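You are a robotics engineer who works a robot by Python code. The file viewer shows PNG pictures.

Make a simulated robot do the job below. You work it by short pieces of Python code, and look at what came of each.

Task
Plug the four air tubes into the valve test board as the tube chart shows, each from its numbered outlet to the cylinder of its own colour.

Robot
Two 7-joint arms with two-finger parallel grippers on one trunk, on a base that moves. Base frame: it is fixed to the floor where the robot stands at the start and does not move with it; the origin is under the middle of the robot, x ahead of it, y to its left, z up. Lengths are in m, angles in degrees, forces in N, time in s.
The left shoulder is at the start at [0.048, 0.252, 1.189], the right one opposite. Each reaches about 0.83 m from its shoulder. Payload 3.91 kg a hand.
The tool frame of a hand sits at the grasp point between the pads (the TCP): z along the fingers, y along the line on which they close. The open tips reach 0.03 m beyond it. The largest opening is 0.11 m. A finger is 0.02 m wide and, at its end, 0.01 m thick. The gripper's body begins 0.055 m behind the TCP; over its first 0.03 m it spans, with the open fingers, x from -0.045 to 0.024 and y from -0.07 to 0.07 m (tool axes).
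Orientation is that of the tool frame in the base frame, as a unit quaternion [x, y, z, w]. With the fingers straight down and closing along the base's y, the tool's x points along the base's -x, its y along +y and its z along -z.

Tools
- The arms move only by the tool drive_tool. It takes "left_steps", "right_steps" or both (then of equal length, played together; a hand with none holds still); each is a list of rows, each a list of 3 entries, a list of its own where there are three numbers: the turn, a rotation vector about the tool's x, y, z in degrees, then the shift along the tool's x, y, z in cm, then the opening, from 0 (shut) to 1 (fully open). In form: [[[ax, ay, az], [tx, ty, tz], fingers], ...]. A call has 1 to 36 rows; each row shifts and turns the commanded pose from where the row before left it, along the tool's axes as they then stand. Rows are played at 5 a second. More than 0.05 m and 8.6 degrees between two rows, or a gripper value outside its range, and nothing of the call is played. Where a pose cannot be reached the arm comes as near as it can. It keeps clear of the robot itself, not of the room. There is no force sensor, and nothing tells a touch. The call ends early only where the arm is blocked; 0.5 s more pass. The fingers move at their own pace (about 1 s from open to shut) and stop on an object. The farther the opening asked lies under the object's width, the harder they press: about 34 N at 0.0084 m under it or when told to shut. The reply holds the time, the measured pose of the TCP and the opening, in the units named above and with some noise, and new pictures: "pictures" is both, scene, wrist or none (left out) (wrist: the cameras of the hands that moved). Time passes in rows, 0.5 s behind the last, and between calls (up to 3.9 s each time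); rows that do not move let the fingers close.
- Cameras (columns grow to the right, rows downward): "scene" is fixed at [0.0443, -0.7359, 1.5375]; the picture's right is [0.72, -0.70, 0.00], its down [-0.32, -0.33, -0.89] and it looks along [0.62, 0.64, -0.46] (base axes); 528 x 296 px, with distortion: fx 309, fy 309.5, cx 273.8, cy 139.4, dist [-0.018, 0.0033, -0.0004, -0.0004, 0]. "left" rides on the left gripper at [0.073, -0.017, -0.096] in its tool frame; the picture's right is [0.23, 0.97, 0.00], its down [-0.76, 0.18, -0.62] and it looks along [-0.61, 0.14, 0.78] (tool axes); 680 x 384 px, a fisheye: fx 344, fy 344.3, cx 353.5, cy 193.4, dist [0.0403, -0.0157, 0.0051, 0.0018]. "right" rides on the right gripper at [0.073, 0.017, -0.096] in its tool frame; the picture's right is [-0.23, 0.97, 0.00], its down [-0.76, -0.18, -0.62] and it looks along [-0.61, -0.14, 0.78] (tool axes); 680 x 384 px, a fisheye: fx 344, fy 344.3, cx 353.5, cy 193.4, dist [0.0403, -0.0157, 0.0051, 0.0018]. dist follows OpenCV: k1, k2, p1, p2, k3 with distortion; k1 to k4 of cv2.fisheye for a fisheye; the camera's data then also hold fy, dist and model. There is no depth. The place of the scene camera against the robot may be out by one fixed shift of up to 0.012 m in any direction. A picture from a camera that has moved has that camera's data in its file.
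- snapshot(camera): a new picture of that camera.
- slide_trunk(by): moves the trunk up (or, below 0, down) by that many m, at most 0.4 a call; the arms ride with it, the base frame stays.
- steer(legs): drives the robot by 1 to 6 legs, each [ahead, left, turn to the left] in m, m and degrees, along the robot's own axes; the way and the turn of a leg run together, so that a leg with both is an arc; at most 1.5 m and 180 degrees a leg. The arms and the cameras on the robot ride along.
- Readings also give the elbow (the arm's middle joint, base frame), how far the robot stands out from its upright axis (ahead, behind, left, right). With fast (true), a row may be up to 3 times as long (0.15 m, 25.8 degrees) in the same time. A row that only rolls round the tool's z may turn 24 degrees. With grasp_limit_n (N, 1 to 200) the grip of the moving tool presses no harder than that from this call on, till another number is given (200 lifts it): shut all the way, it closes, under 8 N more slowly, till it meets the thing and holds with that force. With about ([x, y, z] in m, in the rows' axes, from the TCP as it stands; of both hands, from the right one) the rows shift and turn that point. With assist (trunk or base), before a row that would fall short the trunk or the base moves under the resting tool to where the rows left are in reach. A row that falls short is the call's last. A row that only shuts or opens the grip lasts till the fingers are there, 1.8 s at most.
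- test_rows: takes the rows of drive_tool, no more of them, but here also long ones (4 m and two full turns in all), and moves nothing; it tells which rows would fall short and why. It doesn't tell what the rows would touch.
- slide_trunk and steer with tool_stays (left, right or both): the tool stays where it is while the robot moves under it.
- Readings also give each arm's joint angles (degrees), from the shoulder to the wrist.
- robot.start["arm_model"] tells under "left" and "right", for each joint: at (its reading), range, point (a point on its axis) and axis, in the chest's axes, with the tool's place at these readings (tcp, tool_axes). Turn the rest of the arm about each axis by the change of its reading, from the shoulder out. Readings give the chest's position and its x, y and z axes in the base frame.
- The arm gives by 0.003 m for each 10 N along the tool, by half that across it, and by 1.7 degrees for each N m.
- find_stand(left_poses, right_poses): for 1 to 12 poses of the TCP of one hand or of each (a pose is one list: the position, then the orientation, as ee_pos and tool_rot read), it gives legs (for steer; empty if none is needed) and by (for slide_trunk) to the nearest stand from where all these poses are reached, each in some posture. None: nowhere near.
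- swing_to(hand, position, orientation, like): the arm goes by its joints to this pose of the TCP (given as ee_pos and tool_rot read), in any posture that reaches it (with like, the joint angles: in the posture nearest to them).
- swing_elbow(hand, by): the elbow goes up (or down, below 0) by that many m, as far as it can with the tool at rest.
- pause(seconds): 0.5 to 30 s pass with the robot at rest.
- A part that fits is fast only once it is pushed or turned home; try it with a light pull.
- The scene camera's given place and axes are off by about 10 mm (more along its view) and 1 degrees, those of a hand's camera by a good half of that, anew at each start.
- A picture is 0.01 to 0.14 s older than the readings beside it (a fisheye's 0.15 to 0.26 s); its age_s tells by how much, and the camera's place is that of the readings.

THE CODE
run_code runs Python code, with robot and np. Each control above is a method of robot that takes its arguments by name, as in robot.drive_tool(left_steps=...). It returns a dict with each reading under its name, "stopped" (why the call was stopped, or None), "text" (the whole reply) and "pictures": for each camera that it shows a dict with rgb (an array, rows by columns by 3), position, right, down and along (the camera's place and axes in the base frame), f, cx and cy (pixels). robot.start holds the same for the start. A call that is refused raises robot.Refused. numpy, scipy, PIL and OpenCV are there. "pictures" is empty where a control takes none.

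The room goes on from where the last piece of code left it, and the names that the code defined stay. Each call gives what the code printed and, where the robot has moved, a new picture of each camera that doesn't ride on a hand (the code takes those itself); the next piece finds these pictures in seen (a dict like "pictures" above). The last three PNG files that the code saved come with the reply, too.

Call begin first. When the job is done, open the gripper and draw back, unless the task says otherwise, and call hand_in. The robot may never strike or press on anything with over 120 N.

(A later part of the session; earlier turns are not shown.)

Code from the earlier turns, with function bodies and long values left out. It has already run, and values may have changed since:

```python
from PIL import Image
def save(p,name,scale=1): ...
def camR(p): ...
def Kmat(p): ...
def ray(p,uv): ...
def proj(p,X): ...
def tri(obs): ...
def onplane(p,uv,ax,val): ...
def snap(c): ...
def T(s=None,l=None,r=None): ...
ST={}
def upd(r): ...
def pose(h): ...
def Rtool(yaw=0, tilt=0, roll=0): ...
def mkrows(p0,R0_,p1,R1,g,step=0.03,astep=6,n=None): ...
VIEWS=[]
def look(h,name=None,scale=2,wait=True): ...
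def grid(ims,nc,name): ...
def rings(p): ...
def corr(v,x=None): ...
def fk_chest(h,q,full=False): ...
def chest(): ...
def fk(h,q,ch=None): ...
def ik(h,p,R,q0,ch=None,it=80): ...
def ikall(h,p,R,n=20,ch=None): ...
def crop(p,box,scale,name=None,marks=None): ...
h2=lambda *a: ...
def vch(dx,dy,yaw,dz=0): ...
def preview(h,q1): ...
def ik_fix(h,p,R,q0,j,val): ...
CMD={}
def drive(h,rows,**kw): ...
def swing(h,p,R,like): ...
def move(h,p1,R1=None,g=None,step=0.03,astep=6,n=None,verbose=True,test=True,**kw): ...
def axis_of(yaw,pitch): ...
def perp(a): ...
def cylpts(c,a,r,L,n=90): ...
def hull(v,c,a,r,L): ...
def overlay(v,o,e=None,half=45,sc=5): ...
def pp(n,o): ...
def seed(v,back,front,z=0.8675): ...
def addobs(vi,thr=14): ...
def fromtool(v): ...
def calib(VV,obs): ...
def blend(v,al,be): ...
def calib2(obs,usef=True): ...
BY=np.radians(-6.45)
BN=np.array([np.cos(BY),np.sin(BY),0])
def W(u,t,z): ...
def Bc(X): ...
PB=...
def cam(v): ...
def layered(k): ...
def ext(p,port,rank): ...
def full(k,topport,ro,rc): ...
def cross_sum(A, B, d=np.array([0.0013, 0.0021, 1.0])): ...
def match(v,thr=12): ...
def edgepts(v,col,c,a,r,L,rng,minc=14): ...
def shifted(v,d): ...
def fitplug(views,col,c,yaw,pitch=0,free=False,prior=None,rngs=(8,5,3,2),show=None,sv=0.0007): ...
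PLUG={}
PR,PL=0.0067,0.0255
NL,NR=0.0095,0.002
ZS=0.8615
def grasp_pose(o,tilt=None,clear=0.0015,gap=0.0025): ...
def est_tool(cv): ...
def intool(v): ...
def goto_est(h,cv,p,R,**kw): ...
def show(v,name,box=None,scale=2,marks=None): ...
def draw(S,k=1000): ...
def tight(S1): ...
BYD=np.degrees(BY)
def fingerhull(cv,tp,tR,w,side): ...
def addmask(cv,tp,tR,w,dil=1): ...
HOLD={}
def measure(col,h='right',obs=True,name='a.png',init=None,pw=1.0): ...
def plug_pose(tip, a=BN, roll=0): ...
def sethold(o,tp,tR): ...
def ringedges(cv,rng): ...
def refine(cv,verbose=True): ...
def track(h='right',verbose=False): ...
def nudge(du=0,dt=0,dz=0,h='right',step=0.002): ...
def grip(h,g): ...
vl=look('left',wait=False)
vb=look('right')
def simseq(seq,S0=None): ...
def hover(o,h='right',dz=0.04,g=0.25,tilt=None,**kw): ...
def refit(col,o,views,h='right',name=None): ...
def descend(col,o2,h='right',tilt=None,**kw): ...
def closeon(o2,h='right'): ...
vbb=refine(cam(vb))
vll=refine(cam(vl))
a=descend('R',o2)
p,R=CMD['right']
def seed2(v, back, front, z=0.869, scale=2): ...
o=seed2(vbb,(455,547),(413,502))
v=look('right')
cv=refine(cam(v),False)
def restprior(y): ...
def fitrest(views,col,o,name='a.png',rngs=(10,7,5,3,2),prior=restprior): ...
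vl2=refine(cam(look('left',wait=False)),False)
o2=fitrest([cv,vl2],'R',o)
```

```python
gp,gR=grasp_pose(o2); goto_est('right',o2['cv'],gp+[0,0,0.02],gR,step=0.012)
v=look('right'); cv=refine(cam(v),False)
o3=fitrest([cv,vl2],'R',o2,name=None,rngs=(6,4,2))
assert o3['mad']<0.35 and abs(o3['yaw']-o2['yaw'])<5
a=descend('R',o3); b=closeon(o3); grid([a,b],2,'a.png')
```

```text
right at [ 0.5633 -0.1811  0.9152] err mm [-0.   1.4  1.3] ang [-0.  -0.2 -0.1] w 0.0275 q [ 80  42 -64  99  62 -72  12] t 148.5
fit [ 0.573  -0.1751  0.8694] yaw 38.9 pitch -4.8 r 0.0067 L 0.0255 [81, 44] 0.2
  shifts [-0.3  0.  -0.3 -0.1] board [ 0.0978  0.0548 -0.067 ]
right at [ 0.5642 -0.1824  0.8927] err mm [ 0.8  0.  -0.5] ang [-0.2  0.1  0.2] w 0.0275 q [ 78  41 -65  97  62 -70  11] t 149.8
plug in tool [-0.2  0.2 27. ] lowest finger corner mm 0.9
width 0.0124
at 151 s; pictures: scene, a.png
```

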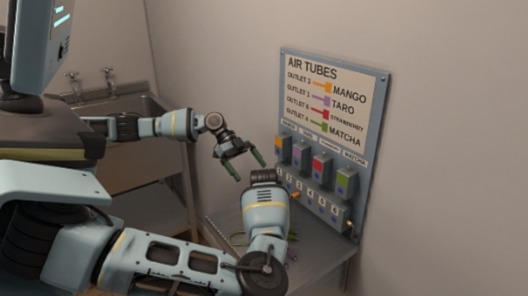

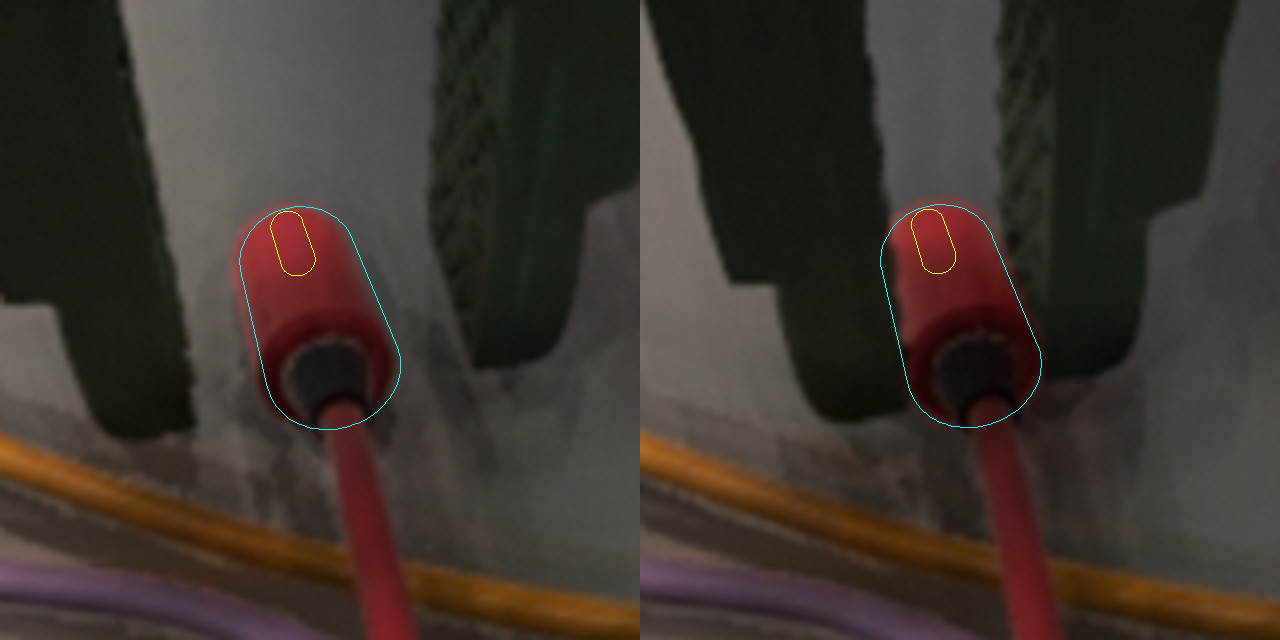

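```python
def carry(tipb,yaw=0,pitch=0,roll=0,h='right',**kw):
    tp,tR=plug_pose(W(*tipb),axis_of(BY+np.radians(yaw),np.radians(pitch)),roll); kw.setdefault('step',0.012); kw.setdefault('astep',5); return move(h,tp,tR,**kw)
carry((0.10,0.05,0.0),40,-3)
carry((0.09,-0.06,0.02),5)
carry((0.03,-0.125,0.0),0)
carry((0.012,-0.125,0.0),0)
move('left',W(0.095,0.13,0.065),Rtool(-84,52))
o=measure('R')
show(o['views'][1],'b.png')
```

```text
right at [ 0.5415 -0.1986  0.963 ] err mm [0.1 0.2 1.4] ang [-0.3 -0.1 -0.1] w 0.0124 q [ 82  47 -62 108  63 -76  21] t 153.2
right at [ 0.5326 -0.29    0.9806] err mm [ 0.6 -0.8  0.8] ang [-0.2  0.3 -0. ] w 0.0124 q [ 80  56 -58 115  52 -84  54] t 155.2
right at [ 0.5851 -0.3575  0.9603] err mm [ 0.6 -0.1  0.5] ang [0.1 0.1 0.3] w 0.0124 q [ 78  56 -57 100  53 -76  45] t 157.2
right at [ 0.604  -0.3594  0.9606] err mm [1.6 0.  0.8] ang [0.1 0.1 0.4] w 0.0124 q [ 80  53 -57  95  53 -76  43] t 158.0
left at [ 0.5845 -0.1023  1.002 ] err mm [ 0.3 -1.6  0.6] ang [ 0.1  0.2 -0.1] w 0.1101 q [ 95  10 -74  68 100 -51 -39] t 159.1
right rings ['o3', 'o4', 'o5', 'o6'] mad 0.09 [-0.04  0.07 -0.03] [-1.2  0.8  1.2  0. ]
left rings ['cG', 'cP', 'cR', 'o1', 'o2', 'o3', 'o4', 'o5', 'o6'] mad 0.25 [-0.15  0.17 -0.16] [-1.2  0.  -0.7  0. ]
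in tool c [-0.5 -0.  27.8] rel tilt 27.8 side 0.1 | tip board mm [   9.7 -125.1    1.4] yaw 0.5 pitch 1.9 [48, 10] 0.19
at 160 s; pictures: scene, a.png, b.png
```

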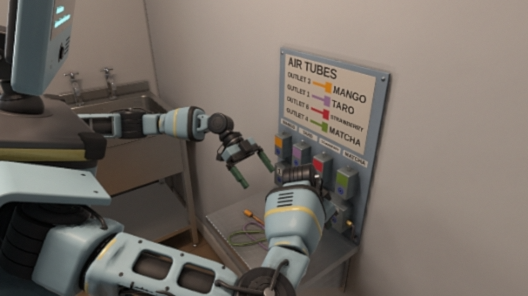

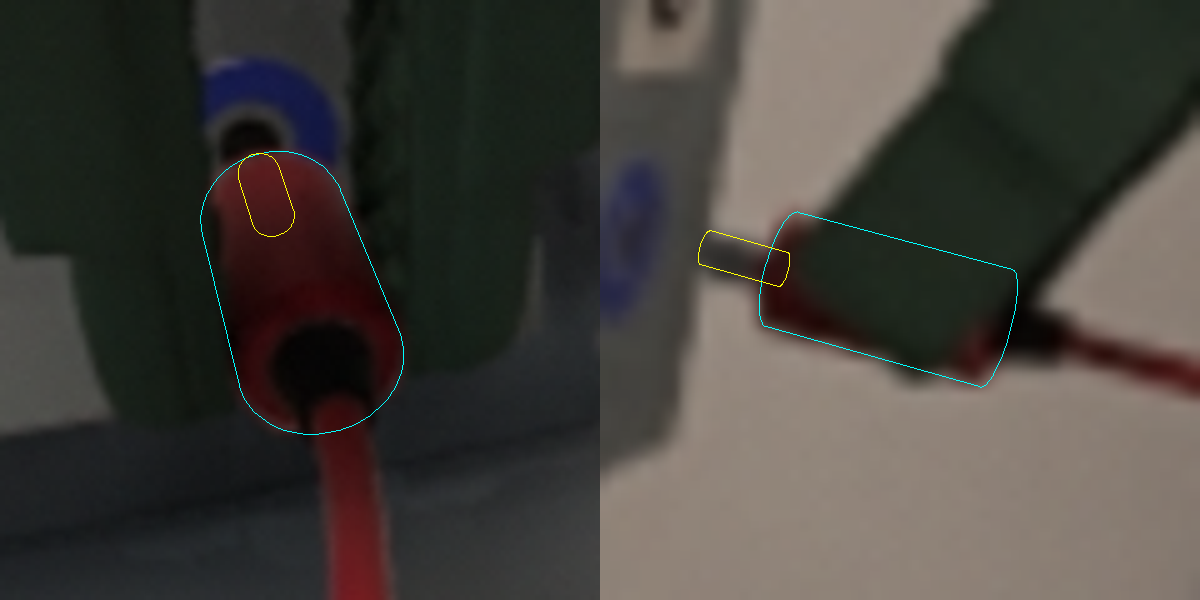

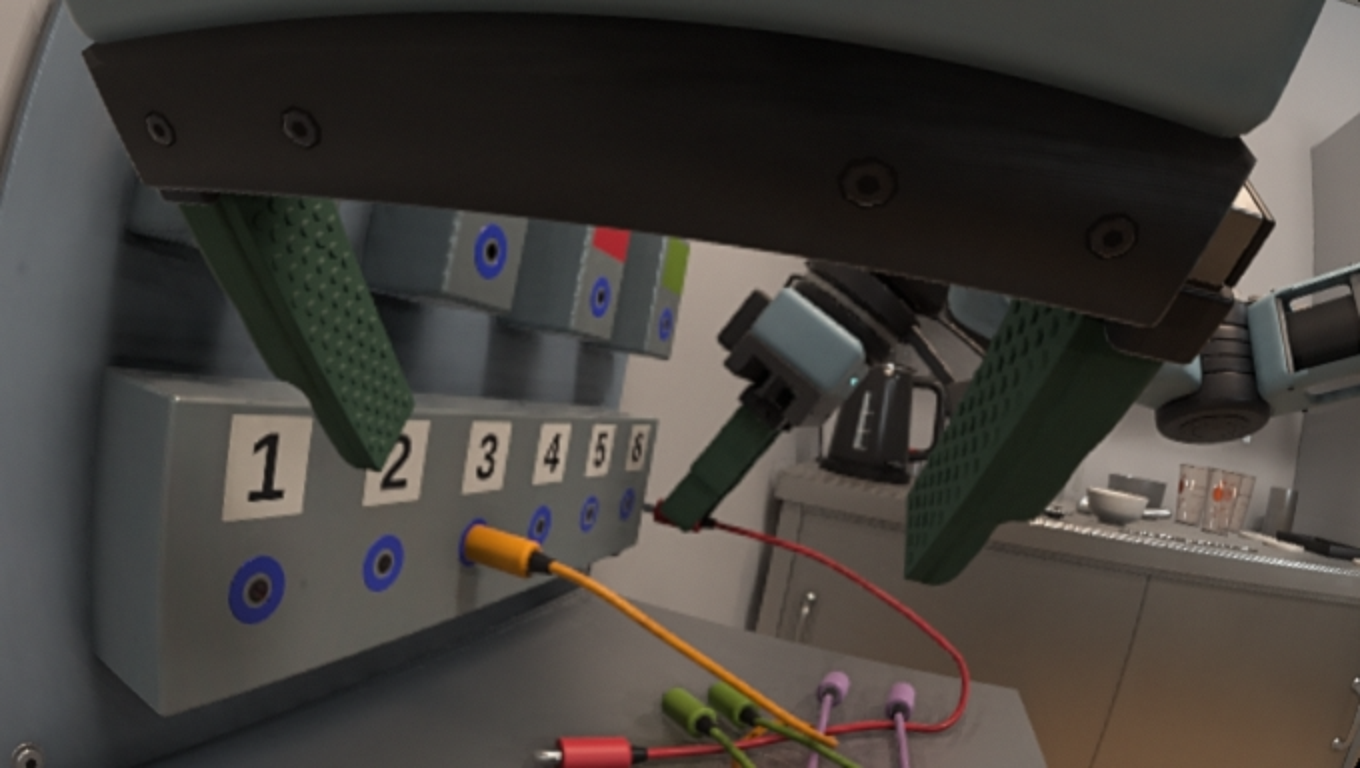

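```python
def give(h='right'):
    k=HOLD['c']+HOLD['a']*(PL/2+NL); pc,Rc=CMD[h]; pm,Rm=pose(h); return (Bc(pm+Rm@k)-Bc(pc+Rc@k))*1000
def align(port,o,h='right',roll=0,obs=True):
    u,t,z=PB[port]
    tp,tR=plug_pose(W(0.005,t,z),BN,roll); goto_est(h,o['cr'],tp,tR,step=0.004,verbose=False)
    o=measure(HOLD['col'],h,obs,name=None)
    b=Bc(o['tip'])
    nudge((0.002-b[0])*1000,(t-b[1])*1000,(z-b[2])*1000,h); cr,b=track(h)
    for i in range(3):
        if max(abs(t-b[1]),abs(z-b[2]))<0.0005: break
        nudge(-0.2,(t-b[1])*800,(z-b[2])*800,h); cr,b=track(h)
    return b
def push(port,h='right',n=12):
    u,t,z=PB[port]; g0=give(h)[0]; last=9
    for i in range(n):
        nudge(-2,h=h); cr,b=track(h); g=give(h)[0]-g0
        if b[0]>-0.0015 and g>3.5: print('STALL at mouth'); nudge(g+2,h=h); return False
        if g>5.5 and (b[0]<-0.008 or g>8): break
    return b[0]<-0.008
def pulltest(h='right'):
    g=give(h)[0]; nudge(g-0.5,h=h); cr,b0=track(h); nudge(2.6,h=h); cr,b1=track(h); g=give(h)[0]
    print('moved under pull mm',round((b1[0]-b0[0])*1000,2),'give',round(g,1)); nudge(g-0.3,h=h); return b1[0]-b0[0]<0.0006
align('o6',o)
ok=push('o6'); print(ok)
o=measure('R')
```

```text
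right rings ['o3', 'o4', 'o5', 'o6'] mad 0.07 [-0.11  0.09 -0.09] [-0.4  1.4  0.7  0. ]
left rings ['cG', 'cP', 'cR', 'o1', 'o2', 'o3', 'o4', 'o5', 'o6'] mad 0.23 [-0.15  0.14 -0.16] [-1.   0.2 -0.5  0. ]
in tool c [-0.6 -0.1 27.9] rel tilt 27.6 side -0.0 | tip board mm [   4.7 -125.4    0.5] yaw -0.3 pitch 0.4 [49, 11] 0.2
tip cam [   2.5 -125.3    0.2] cmd [   3.8 -124.7   -1.5] meas-cmd [ 0.6 -1.4  1.1] pitch 0.3 w 0.0123
tip cam [   0.  -125.1    0.8] cmd [   1.8 -124.7   -1.5] meas-cmd [ 0.2 -1.6  1.4] pitch 0.4 w 0.0123
tip cam [  -1.2 -125.2    0.6] cmd [  -0.2 -124.7   -1.5] meas-cmd [-0.7 -0.5  1.5] pitch 0.4 w 0.0124
tip cam [  -2.1 -125.2    0.7] cmd [  -2.2 -124.7   -1.5] meas-cmd [0.8 1.  0.5] pitch 0.3 w 0.0124
tip cam [  -3.1 -125.3    0.8] cmd [  -4.2 -124.7   -1.5] meas-cmd [2.6 0.1 0.7] pitch 0.1 w 0.0123
tip cam [  -4.2 -125.2    0.7] cmd [  -6.2 -124.7   -1.5] meas-cmd [2.8 0.6 0.8] pitch -0.0 w 0.0123
tip cam [  -4.7 -125.3    0.8] cmd [  -8.2 -124.7   -1.5] meas-cmd [ 4.  -0.6  1.1] pitch -0.1 w 0.0123
tip cam [  -8.8 -125.2    0.5] cmd [ -10.2 -124.7   -1.5] meas-cmd [ 3.2 -1.   0.8] pitch -0.0 w 0.0123
tip cam [  -9.3 -125.2    0.5] cmd [ -12.2 -124.7   -1.5] meas-cmd [3.3 0.6 1. ] pitch 0.1 w 0.0123
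tip cam [  -9.1 -125.3    0.6] cmd [ -14.2 -124.7   -1.5] meas-cmd [5.3 0.6 1. ] pitch -0.2 w 0.0123
tip cam [  -9.1 -125.3    0.5] cmd [ -16.2 -124.7   -1.5] meas-cmd [7.3 0.5 0.8] pitch -0.6 w 0.0123
True
right rings ['o3', 'o4', 'o5'] mad 0.09 [-0.12  0.07 -0.1 ] [-0.   1.5 -0.1  0. ]
left rings ['cG', 'cP', 'cR', 'o1', 'o2', 'o3', 'o4', 'o5'] mad 0.22 [-0.11  0.2  -0.09] [-1.7  0.4 -0.9  0. ]
in tool c [-0.8 -0.2 28.3] rel tilt 27.7 side -0.6 | tip board mm [  -9.5 -125.7    0.2] yaw -0.9 pitch -0.6 [49, 8] 0.23
at 174 s; pictures: scene, a.png
```

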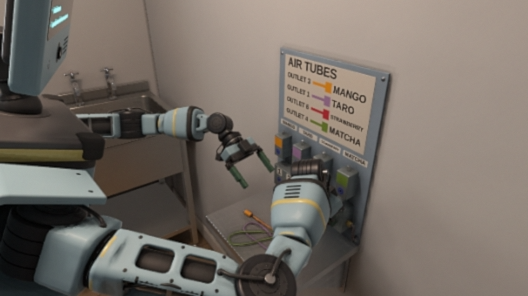

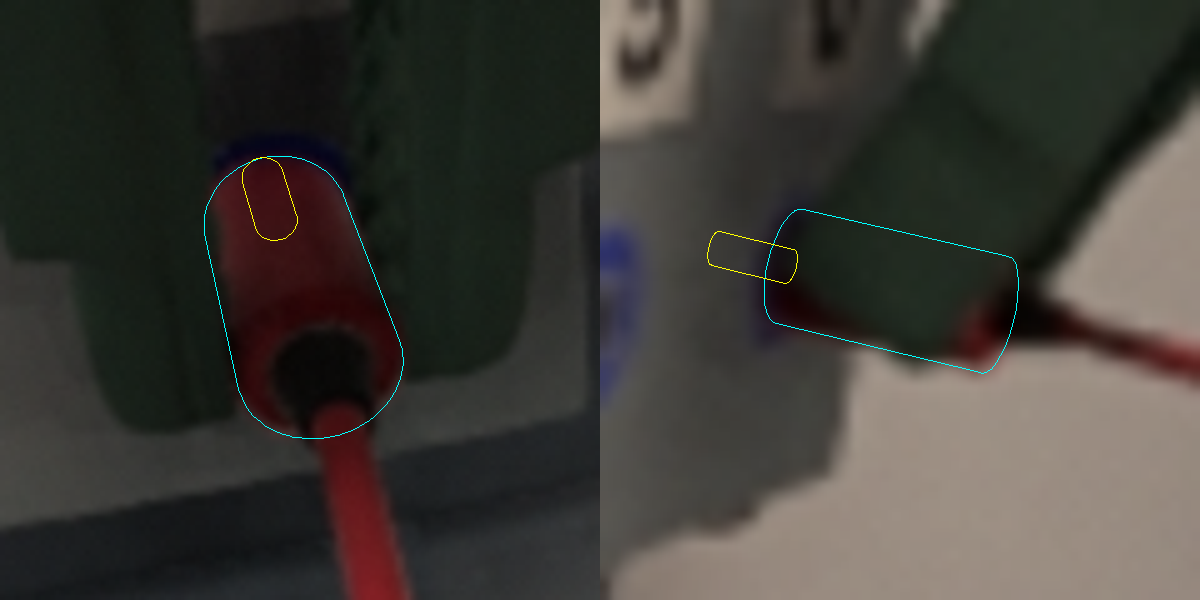

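```python
def release(h='right',g=0.25):
    grip(h,g); p,R=CMD[h]; move(h,p-R[:,2]*0.04+[0,0,0.012],R,step=0.01,verbose=False)
print(pulltest()); release()
move('left',W(0.10,0.21,0.05),Rtool(-80,45))
move('right',W(0.15,-0.03,0.085),Rtool(BYD,-3),g=1.0)
vb=refine(cam(look('right'))); vl=refine(cam(look('left',wait=False)))
show(vl,'a.png',(150,0,530,260),3); show(vb,'b.png')
```

```text
tip cam [  -9.4 -125.7    0.4] cmd [  -9.7 -125.    -1.8] meas-cmd [0.5 0.5 0.9] pitch 0.0 w 0.0123
tip cam [  -9.6 -125.7    0.3] cmd [  -7.1 -125.    -1.8] meas-cmd [-2.1  0.4  0.9] pitch 0.3 w 0.0123
moved under pull mm -0.19 give -2.1
True
left at [ 0.5866 -0.0191  0.9859] err mm [-1.6  1.6 -0.5] ang [-0.1 -0.2 -0. ] w 0.1101 q [ 96  21 -78  78  98 -53 -33] t 180.2
right at [ 0.5127 -0.2558  1.0222] err mm [ 1.1 -2.3  0.8] ang [ 0.1 -0.  -0.1] w 0.1101 q [  96   43  -65   96   83 -107   56] t 181.8
right no rings
left rings ['cR', 'o1', 'o2', 'o3', 'o4', 'o5'] mad 0.26 [-0.14  0.14 -0.05] [-0.8  0.7  0.2  0. ]
at 182 s; pictures: scene, a.png, b.png
```

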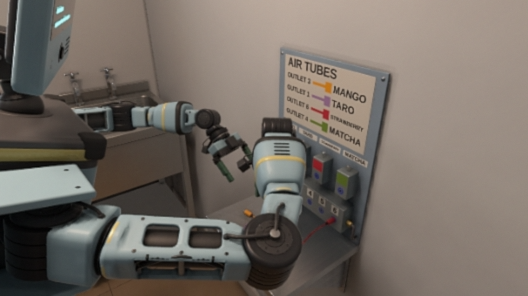

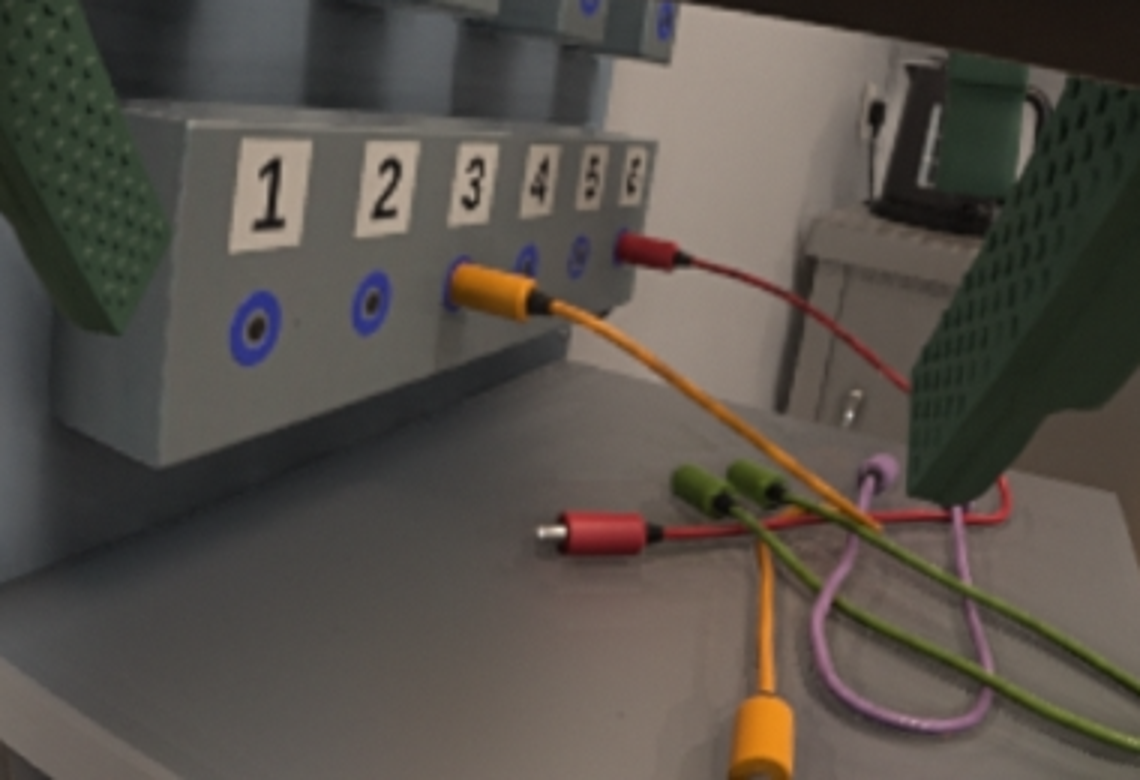

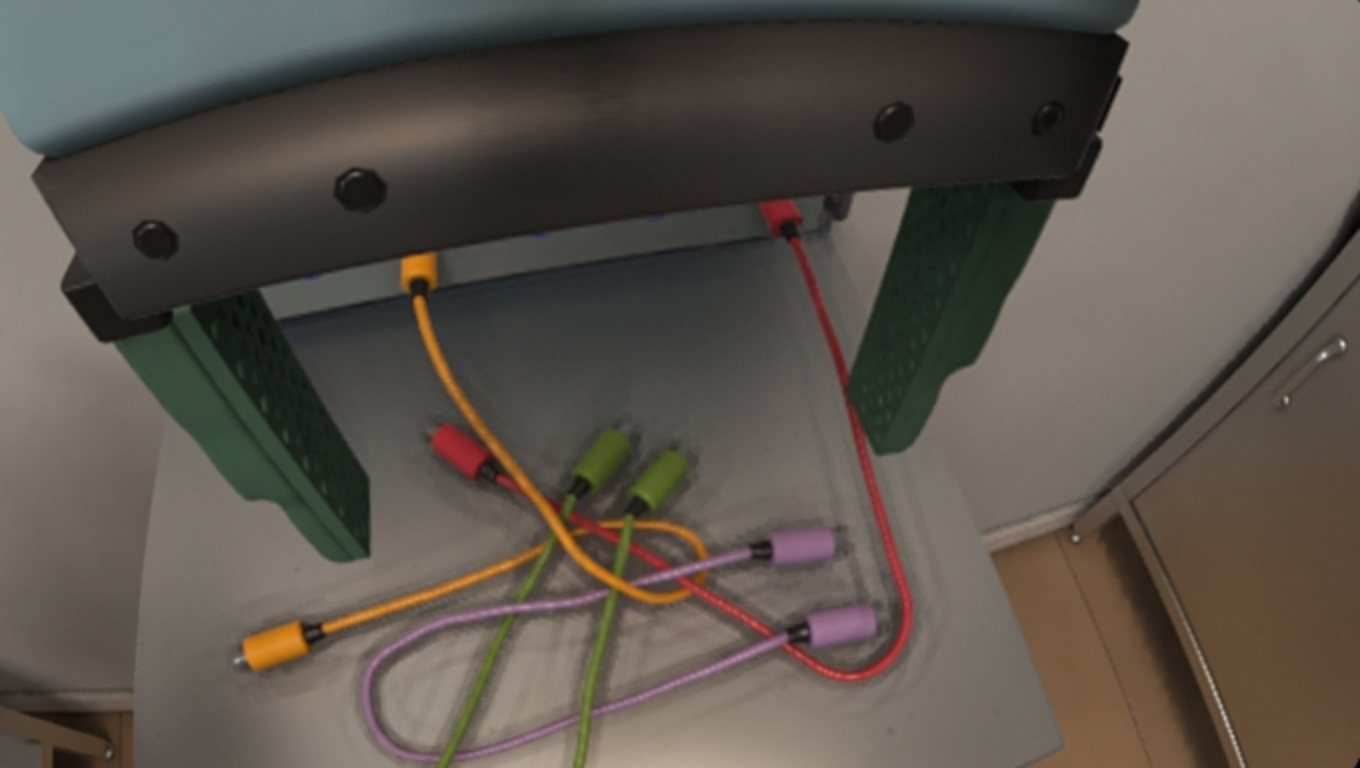

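```python
oG2=fitrest([vb,vl],'G',seed2(vb,(585,477),(620,437)),name='a.png')
oG1=fitrest([vb,vl],'G',seed2(vb,(643,498),(678,457)),name=None)
def px(q,scale=2,box=(0,0,680,384)): return np.array([box[2]-(q[0]+0.5)/scale-0.5,box[3]-(q[1]+0.5)/scale-0.5])
def tricurve(va,pa,vb_,pb):
    pb=np.array(pb); d=np.r_[0,np.cumsum(np.linalg.norm(np.diff(pb,axis=0),axis=1))]; s=np.linspace(0,d[-1],150)
    PBb=np.c_[np.interp(s,d,pb[:,0]),np.interp(s,d,pb[:,1])]; rb=[ray(vb_,q) for q in PBb]; out=[]
    for p in pa:
        o1,d1=ray(va,p); best=min(range(len(rb)),key=lambda i:abs((rb[i][0]-o1)@np.cross(d1,rb[i][1]))/np.linalg.norm(np.cross(d1,rb[i][1])))
        out.append(Bc(tri([(va,p),(vb_,PBb[best])])[0]))
    return np.array(out)
bx=(150,0,530,260)
print(tricurve(vb,[px(q) for q in [(422,310),(445,375),(490,440),(535,500),(570,552),(610,583)]],vl,[px(q,3,bx) for q in [(552,304),(610,330),(680,380),(760,445),(830,492),(880,525)]]).round(3))
print(tricurve(vb,[px(q) for q in [(800,255),(825,320),(850,400)]],vl,[px(q,3,bx) for q in [(690,261),(760,285),(830,325),(905,385),(1000,480)]]).round(3))
```

```text
fit [ 0.581  -0.2656  0.8697] yaw -50.9 pitch -5.2 r 0.0067 L 0.0255 [52, 26] 0.21
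  shifts [-0.2 -0.1  0.3 -0.3] board [ 0.0796 -0.0342 -0.0668]
fit [ 0.5639 -0.2849  0.8699] yaw -54.6 pitch -6.7 r 0.0067 L 0.0255 [52, 20] 0.26
  shifts [-0.2 -0.   0.2 -0.3] board [ 0.0944 -0.0553 -0.0665]
[[ 0.04   0.024 -0.   ]
 [ 0.065  0.018 -0.009]
 [ 0.087  0.006 -0.024]
 [ 0.107 -0.006 -0.037]
 [ 0.125 -0.015 -0.047]
 [ 0.137 -0.027 -0.056]]
[[ 0.043 -0.124 -0.   ]
 [ 0.073 -0.124 -0.005]
 [ 0.103 -0.124 -0.015]]
at 182 s; pictures: a.png
```

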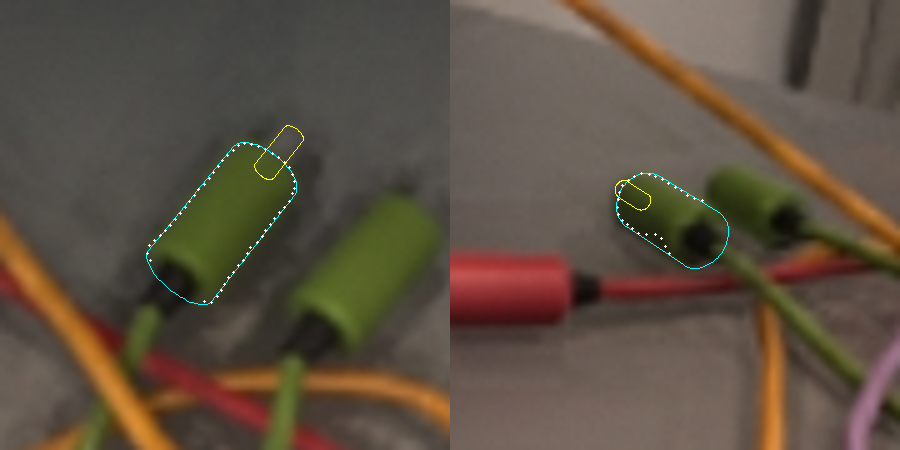

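```python
gp,gR=grasp_pose(oG2)
move('right',gp+[0,0,0.09],gR,g=0.19)
move('right',gp+[0,0,0.035],gR,step=0.015)
v=look('right'); cv=refine(cam(v),False)
o3=fitrest([cv,vb],'G',oG2,name='a.png',rngs=(6,4,2))
show(cv,'b.png')
```

```text
right at [ 0.5757 -0.2577  0.9836] err mm [ 1.8 -0.8 -0.8] ang [-0.2  0.3  0. ] w 0.0212 q [  98   37  -76   94   55 -102  102] t 184.6
right at [ 0.5754 -0.2582  0.9286] err mm [ 1.5 -1.3 -0.8] ang [-0.1  0.2  0.2] w 0.0212 q [ 92  36 -78  92  51 -98 103] t 185.8
fit [ 0.5817 -0.2657  0.8692] yaw -51.3 pitch -4.7 r 0.0067 L 0.0255 [66, 52] 0.16
  shifts [-0.  -0.2 -0.1  0.2] board [ 0.079  -0.0342 -0.0672]
at 186 s; pictures: scene, a.png, b.png
```

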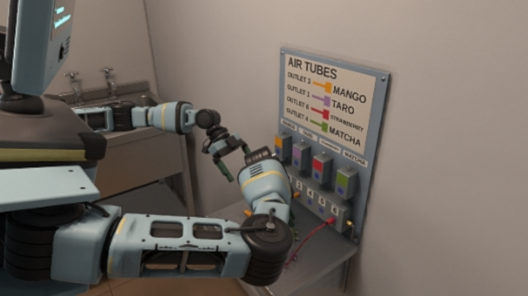

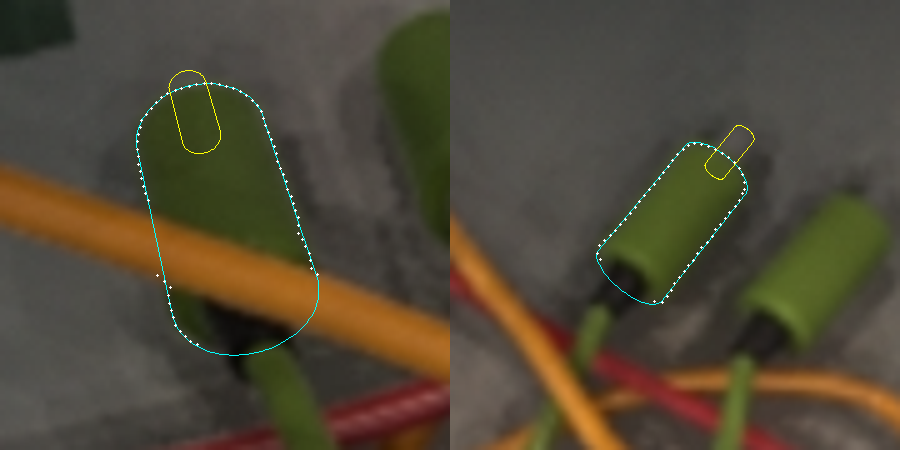

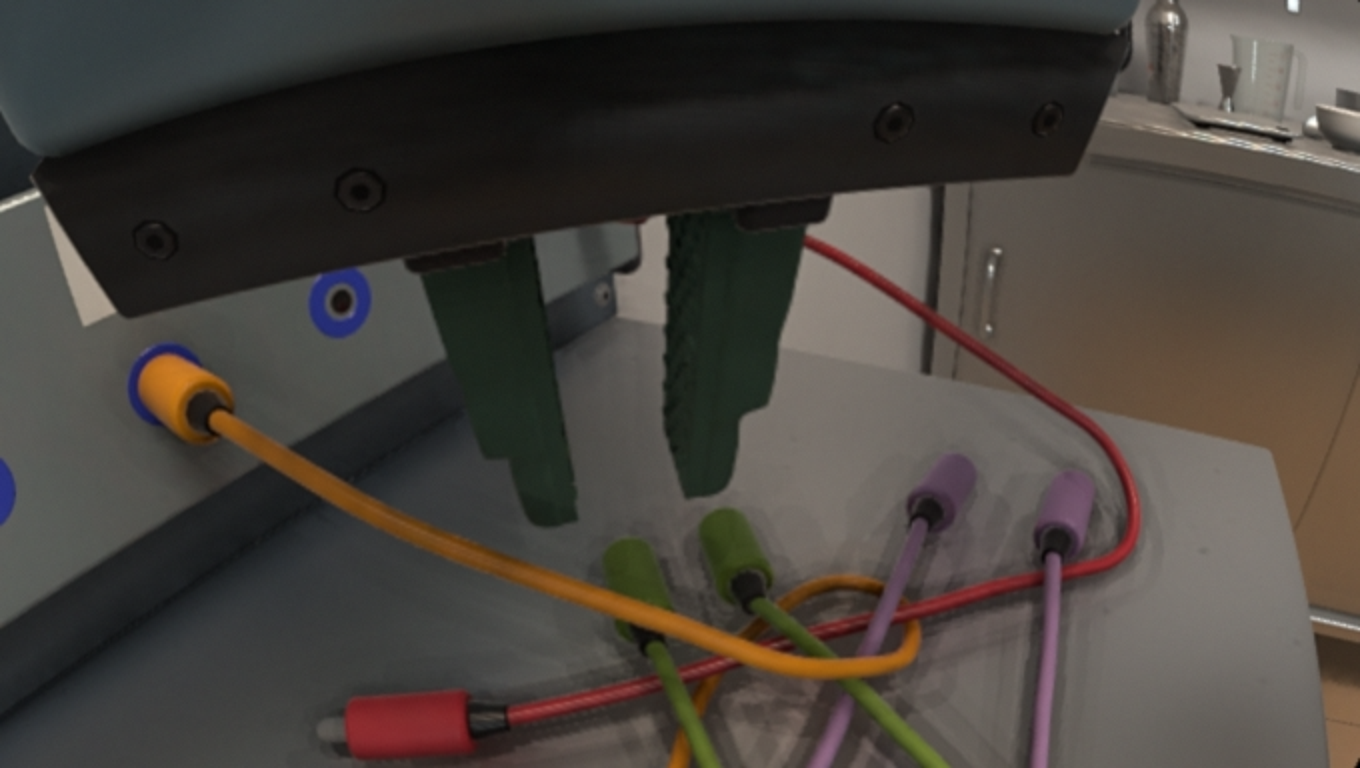

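```python
def descend(col,o2,h='right',tilt=None,side=0,**kw):
    gp,gR=grasp_pose(o2,tilt,**kw); gp=gp+gR[:,1]*side; goto_est(h,o2['cv'],gp,gR,step=0.01)
    v=look(h); cv=refine(cam(v),False); tp,tR=est_tool(cv); sethold(o2,tp,tR)
    print('plug in tool',(tR.T@(o2['c']-tp)*1000).round(1),'lowest finger corner mm',round(1000*(min((tp+tR@[sx*0.01,0,0.03])[2] for sx in(1,-1))-ZS),1))
    return np.ascontiguousarray(overlay(cv,o2,half=80,sc=4)[::-1,::-1])
a=descend('G',o3,side=0.002,clear=0.002); b=closeon(o3); grid([a,b],2,'a.png')
```

```text
right at [ 0.5758 -0.2531  0.8948] err mm [ 0.5  1.  -0.6] ang [-0.1  0.3  0.2] w 0.0212 q [ 90  35 -80  90  48 -94 104] t 187.4
plug in tool [-0.9 -3.2 29.4] lowest finger corner mm 2.5
width 0.0122
at 189 s; pictures: scene, a.png
```

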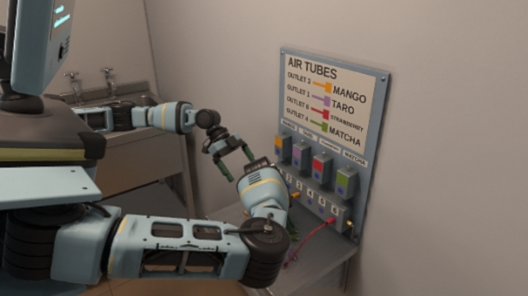

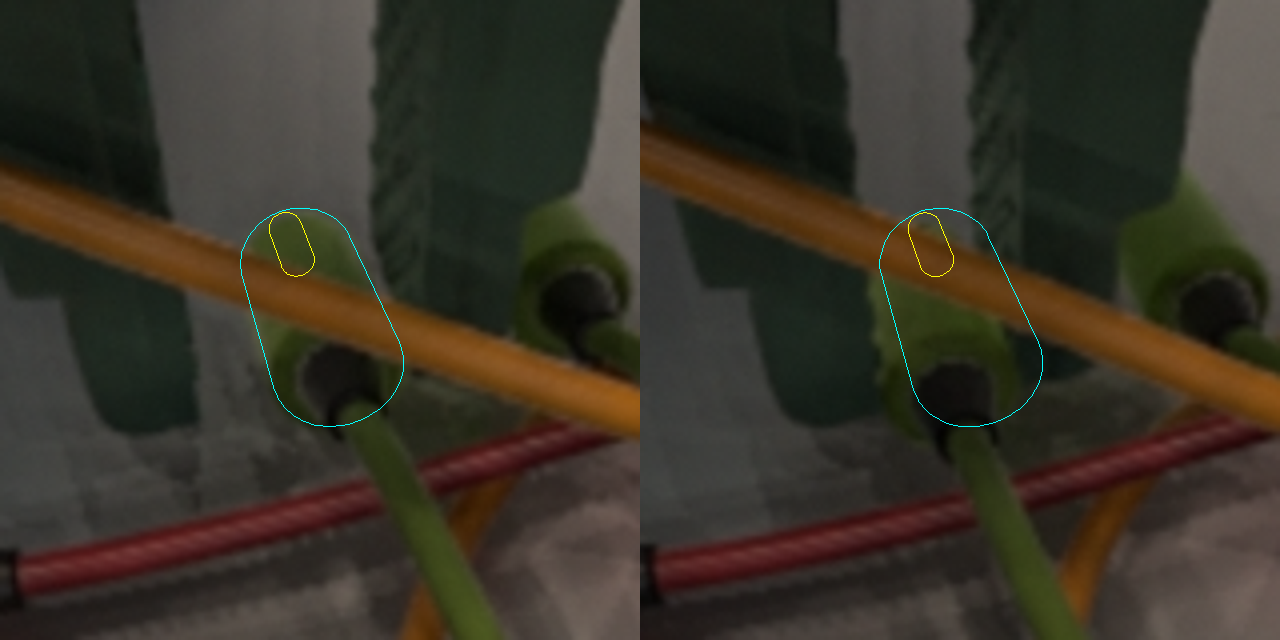

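```python
grip('right',0.17)
p,R=CMD['right']; hd=axis_of(np.radians(o3['yaw']),0)
move('right',p+hd*0.002+[0,0,-0.002],R)
b=closeon(o3)
HOLD['c']=np.array([0.0,0,0.0275])
p,R=CMD['right']; move('right',p+hd*0.012+[0,0,0.025],R,step=0.008)
o=measure('G',obs=False,name='a.png')
```

```text
right at [ 0.5779 -0.2556  0.8929] err mm [ 1.3  0.1 -0.5] ang [-0.1  0.3  0.2] w 0.0184 q [ 90  35 -80  89  48 -93 104] t 190.1
width 0.0125
right at [ 0.5858 -0.2664  0.9185] err mm [ 1.7 -1.3  0.1] ang [-0.1  0.1  0.2] w 0.0125 q [ 92  36 -79  89  50 -95 102] t 192.4
right rings ['o3', 'o4'] mad 0.10 [ 0.08 -0.01  0.13] [0.3 0.8 0.6 0. ]
in tool c [ 4.8  0.1 23.8] rel tilt 28.7 side 0.2 | tip board mm [ 54.2 -54.5 -42.6] yaw -44.6 pitch -3.5 [46] 0.16
at 193 s; pictures: scene, a.png
```

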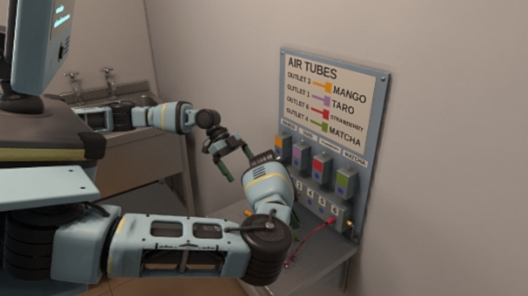

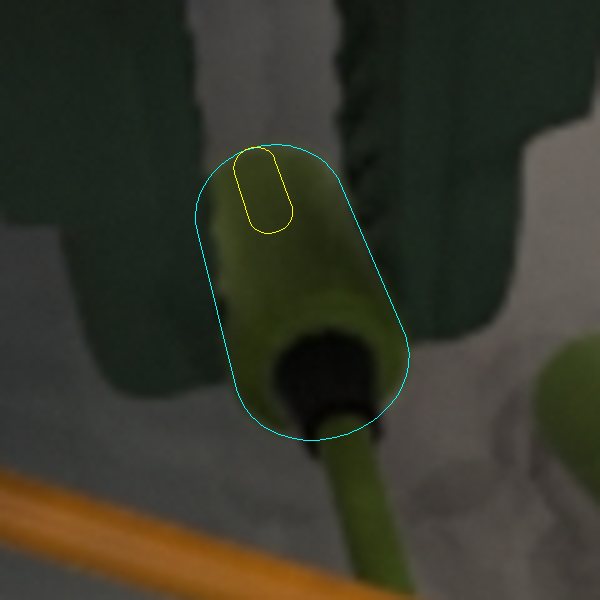

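```python
carry((0.04,-0.045,-0.015),-25)
carry((0.018,-0.025,0.0),0)
move('left',W(0.09,0.17,0.075),Rtool(-86,50))
o=measure('G')
def clearance():
    a=HOLD['a']; return 1000*(HOLD['c']@a+PL/2-np.array([-0.01,0,0.0295])@a)
print('front clearance mm',clearance())
show(o['views'][1],'b.png')
```

```text
right at [ 0.5952 -0.265   0.9446] err mm [1.2 0.5 0. ] ang [-0.  -0.1  0.3] w 0.0125 q [ 95  41 -81  95  49 -87  86] t 195.3
right at [ 0.6158 -0.2591  0.9577] err mm [ 1.8  1.1 -1.9] ang [-0.   0.1 -0.1] w 0.0125 q [ 97  44 -81  94  56 -75  59] t 196.9
left at [ 0.5928 -0.0596  1.0121] err mm [-0.9  2.   0.7] ang [ 0.  -0.2 -0.4] w 0.1101 q [ 96  14 -74  69 103 -56 -43] t 197.7
right rings ['o1', 'o2', 'o3', 'o4', 'o5', 'o6'] mad 0.06 [0.   0.07 0.07] [-0.4  0.4  0.5  0. ]
left rings ['cO', 'cP', 'cR', 'o1', 'o2', 'o3', 'o4', 'o5'] mad 0.23 [-0.13  0.14 -0.11] [-1.2  0.1 -0.4  0. ]
in tool c [ 4.5  0.1 25. ] rel tilt 27.0 side -0.5 | tip board mm [ 15.1 -26.1   0.3] yaw -0.8 pitch 1.7 [40, 7] 0.22
front clearance mm -2.216387964915044
at 198 s; pictures: scene, a.png, b.png
```

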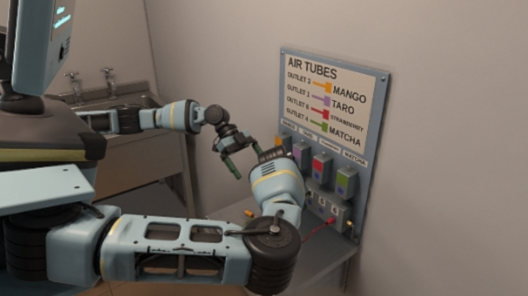

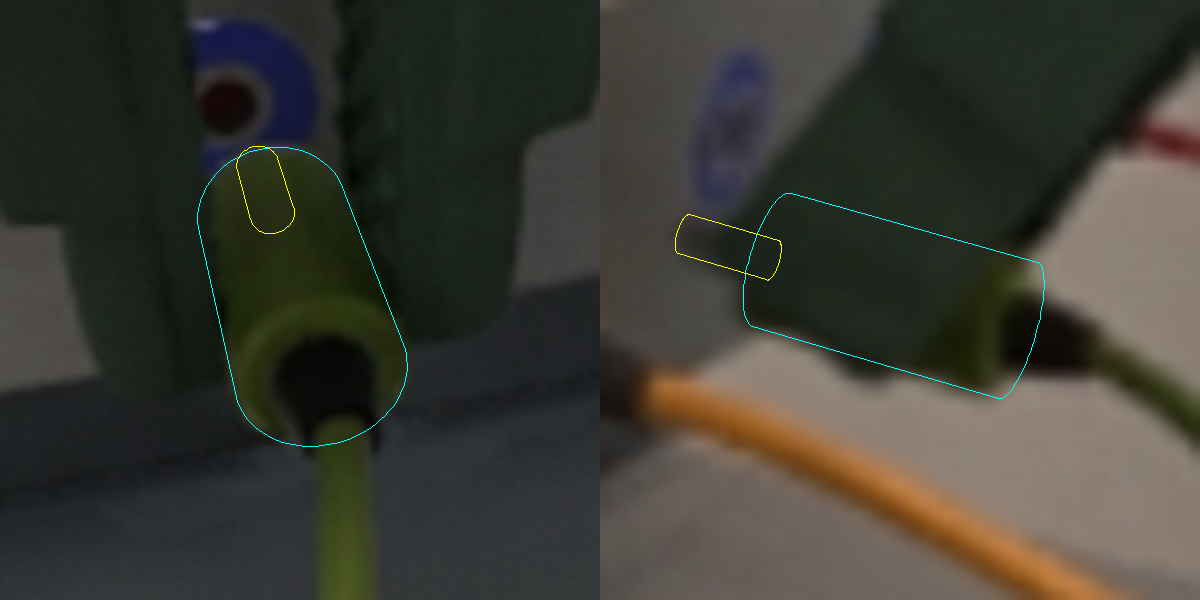

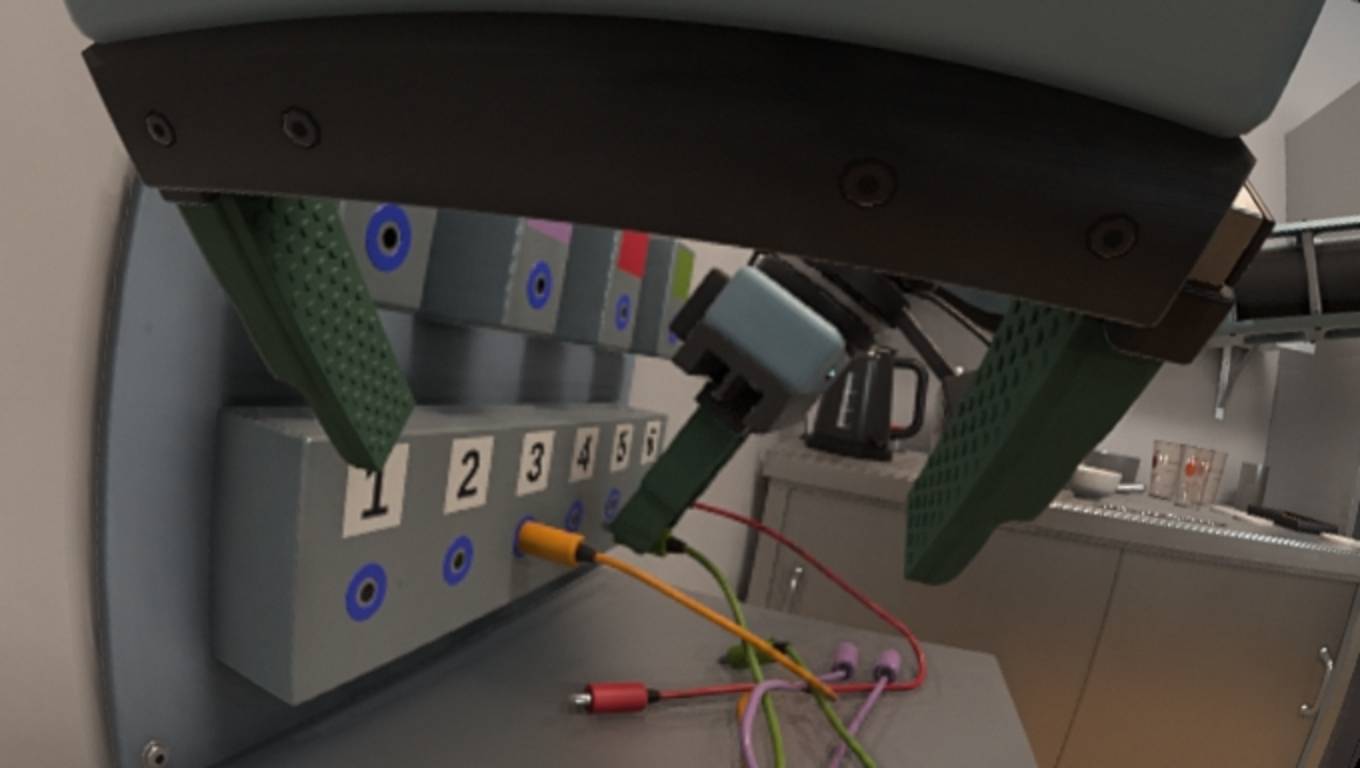

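```python
align('o4',o)
g0=give()[0]
for i in range(8):
    nudge(-1.7); cr,b=track(); g=give()[0]-g0
    if b[0]<-0.0058 or g>6 or (b[0]>-0.0012 and g>3.5): break
o=measure('G'); print(clearance())
```

```text
right rings ['o1', 'o2', 'o3', 'o4', 'o5', 'o6'] mad 0.08 [-0.01  0.1   0.1 ] [-0.3  0.2  0.7  0. ]
left rings ['cO', 'cP', 'cR', 'o1', 'o2', 'o3', 'o4'] mad 0.23 [-0.13  0.15 -0.11] [-1.1 -0.1 -0.5  0. ]
in tool c [ 3.9 -0.  25.9] rel tilt 25.9 side -0.2 | tip board mm [  4.3 -25.1  -0. ] yaw 0.3 pitch 1.1 [39, 6] 0.24
tip cam [  1.6 -24.4   0.8] cmd [  3.8 -24.1  -0.6] meas-cmd [-1.5 -0.1  0.8] pitch 1.1 w 0.0125
tip cam [  0.8 -25.1  -0.3] cmd [  3.6 -24.6  -1.2] meas-cmd [-2.4  0.9 -0.5] pitch 1.2 w 0.0125
tip cam [  0.1 -25.4  -0.1] cmd [  1.9 -24.6  -1.2] meas-cmd [-1.7 -0.6  0.4] pitch 1.2 w 0.0125
tip cam [ -0.8 -25.1   0.1] cmd [  0.2 -24.6  -1.2] meas-cmd [-1.1 -0.1  0. ] pitch 1.2 w 0.0125
tip cam [ -1.8 -25.1   0. ] cmd [ -1.5 -24.6  -1.2] meas-cmd [-0.7 -0.1  1.4] pitch 1.1 w 0.0125
tip cam [ -3.3 -25.1   0.1] cmd [ -3.2 -24.6  -1.2] meas-cmd [ 0.8 -0.6  1.3] pitch 1.1 w 0.0125
tip cam [ -4.  -25.1   0. ] cmd [ -4.9 -24.6  -1.2] meas-cmd [0.9 0.1 1.5] pitch 0.9 w 0.0125
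tip cam [ -4.4 -25.1   0.1] cmd [ -6.6 -24.6  -1.2] meas-cmd [2.2 0.  1.4] pitch 0.7 w 0.0125
tip cam [ -5.3 -25.1   0.1] cmd [ -8.3 -24.6  -1.2] meas-cmd [ 3.7 -0.2  2.2] pitch 0.6 w 0.0125
right rings ['o1', 'o2', 'o3', 'o5', 'o6'] mad 0.07 [0.01 0.14 0.03] [ 0.4 -0.1  0.7  0. ]
left rings ['cO', 'cP', 'cR', 'o1', 'o2', 'o3'] mad 0.19 [-0.18  0.09 -0.02] [-1.1  0.6 -0.5 -0. ]
in tool c [ 4.2  0.1 25.2] rel tilt 26.1 side 0.0 | tip board mm [ -4.8 -24.9   0.5] yaw 0.6 pitch 0.4 [40, 10] 0.18
-1.8603812071516963
at 211 s; pictures: scene, a.png
```

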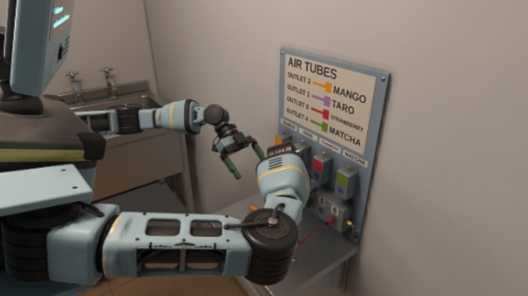

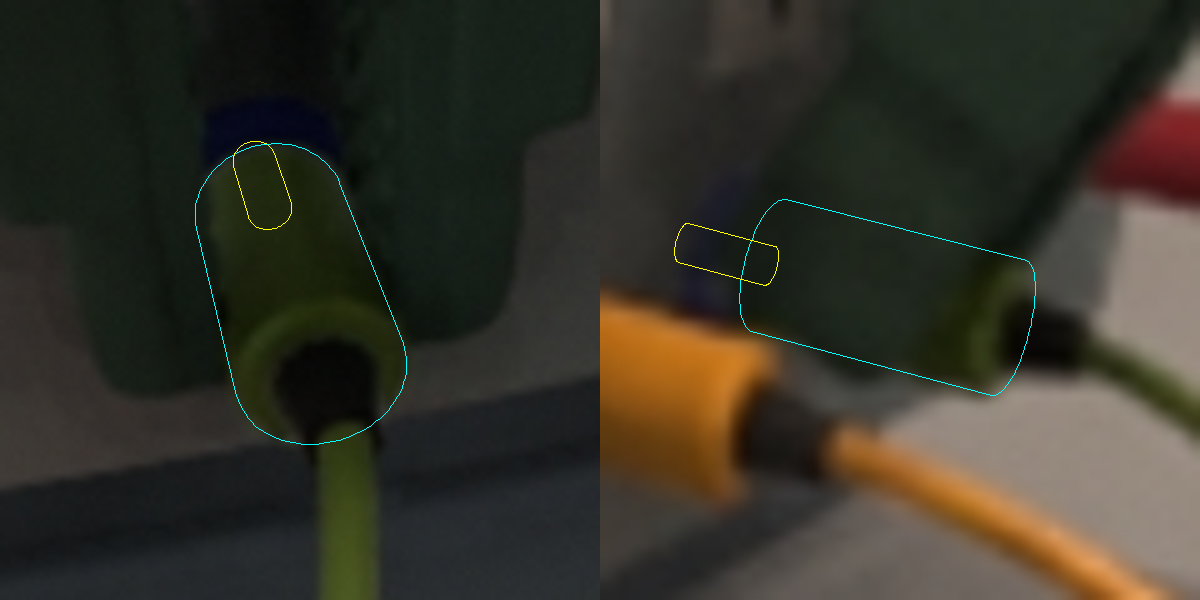

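```python
for i in range(3):
    nudge(-1.0); cr,b=track()
    if b[0]<-0.0065: break
g=give()[0]; nudge(g+1.0); cr,b=track()
```

```text
tip cam [ -7.  -24.8   0.5] cmd [ -8.8 -24.4  -0.8] meas-cmd [3.  0.3 0.9] pitch 0.5 w 0.0125
tip cam [ -7.  -24.8   0.5] cmd [ -4.8 -24.4  -0.8] meas-cmd [-1.1  0.1  0.9] pitch 0.9 w 0.0125
at 214 s; pictures: scene
```

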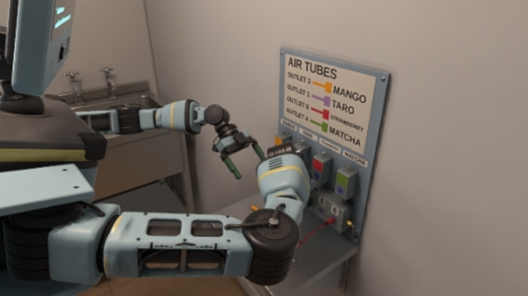

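```python
grip('right',0.17)
nudge(6.0,0,-1.5)
grip('right',0)
v=look('right'); cr=refine(cam(v)); tp,tR=est_tool(cr)
HOLD['c']=tR.T@(W(PL/2+0.0015,-0.025,0.0003)-tp); HOLD['c'][1]=0
o=measure('G',name=None); print(clearance())
ok=push('o4'); print(ok)
o=measure('G')
```

```text
right rings ['o1', 'o2', 'o3', 'o5', 'o6'] mad 0.06 [0.02 0.13 0.03] [-0.7  0.2  0.7  0. ]
right rings ['o1', 'o2', 'o3', 'o5', 'o6'] mad 0.07 [0.02 0.12 0.03] [-0.6  0.2  0.6  0. ]
left rings ['cO', 'cP', 'cR', 'o1', 'o2', 'o3'] mad 0.20 [-0.08  0.17 -0.09] [-2.2  0.4 -0.   0. ]
in tool c [-3.   0.  26.4] rel tilt 24.9 side -0.2 | tip board mm [ -7.4 -25.1   0.5] yaw 0.4 pitch 2.1 [31, 10] 0.12
5.104694324538681
tip cam [ -7.5 -25.    0.5] cmd [ -7.7 -24.4   0.3] meas-cmd [0.3 0.  0.4] pitch 1.8 w 0.0123
tip cam [ -8.  -25.1   0.5] cmd [ -9.7 -24.4   0.3] meas-cmd [ 1.8 -1.1 -0.5] pitch 1.7 w 0.0123
tip cam [ -8.9 -25.    0.5] cmd [-11.7 -24.4   0.3] meas-cmd [2.8 0.1 0.2] pitch 1.8 w 0.0123
tip cam [ -9.4 -25.    0.5] cmd [-13.7 -24.4   0.3] meas-cmd [ 4.8 -0.8  0.2] pitch 1.4 w 0.0123
True
right rings ['o1', 'o2', 'o3', 'o5', 'o6'] mad 0.07 [0.01 0.12 0.05] [0.2 0.2 0.6 0. ]
left rings ['cO', 'cP', 'cR', 'o1', 'o2', 'o3'] mad 0.18 [-0.16  0.15 -0.05] [-0.7  0.6 -0.4 -0. ]
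in tool c [-2.2  0.2 25.4] rel tilt 25.7 side -0.4 | tip board mm [ -8.3 -24.9   0.7] yaw 0.4 pitch 0.6 [36, 8] 0.19
at 222 s; pictures: scene, a.png
```

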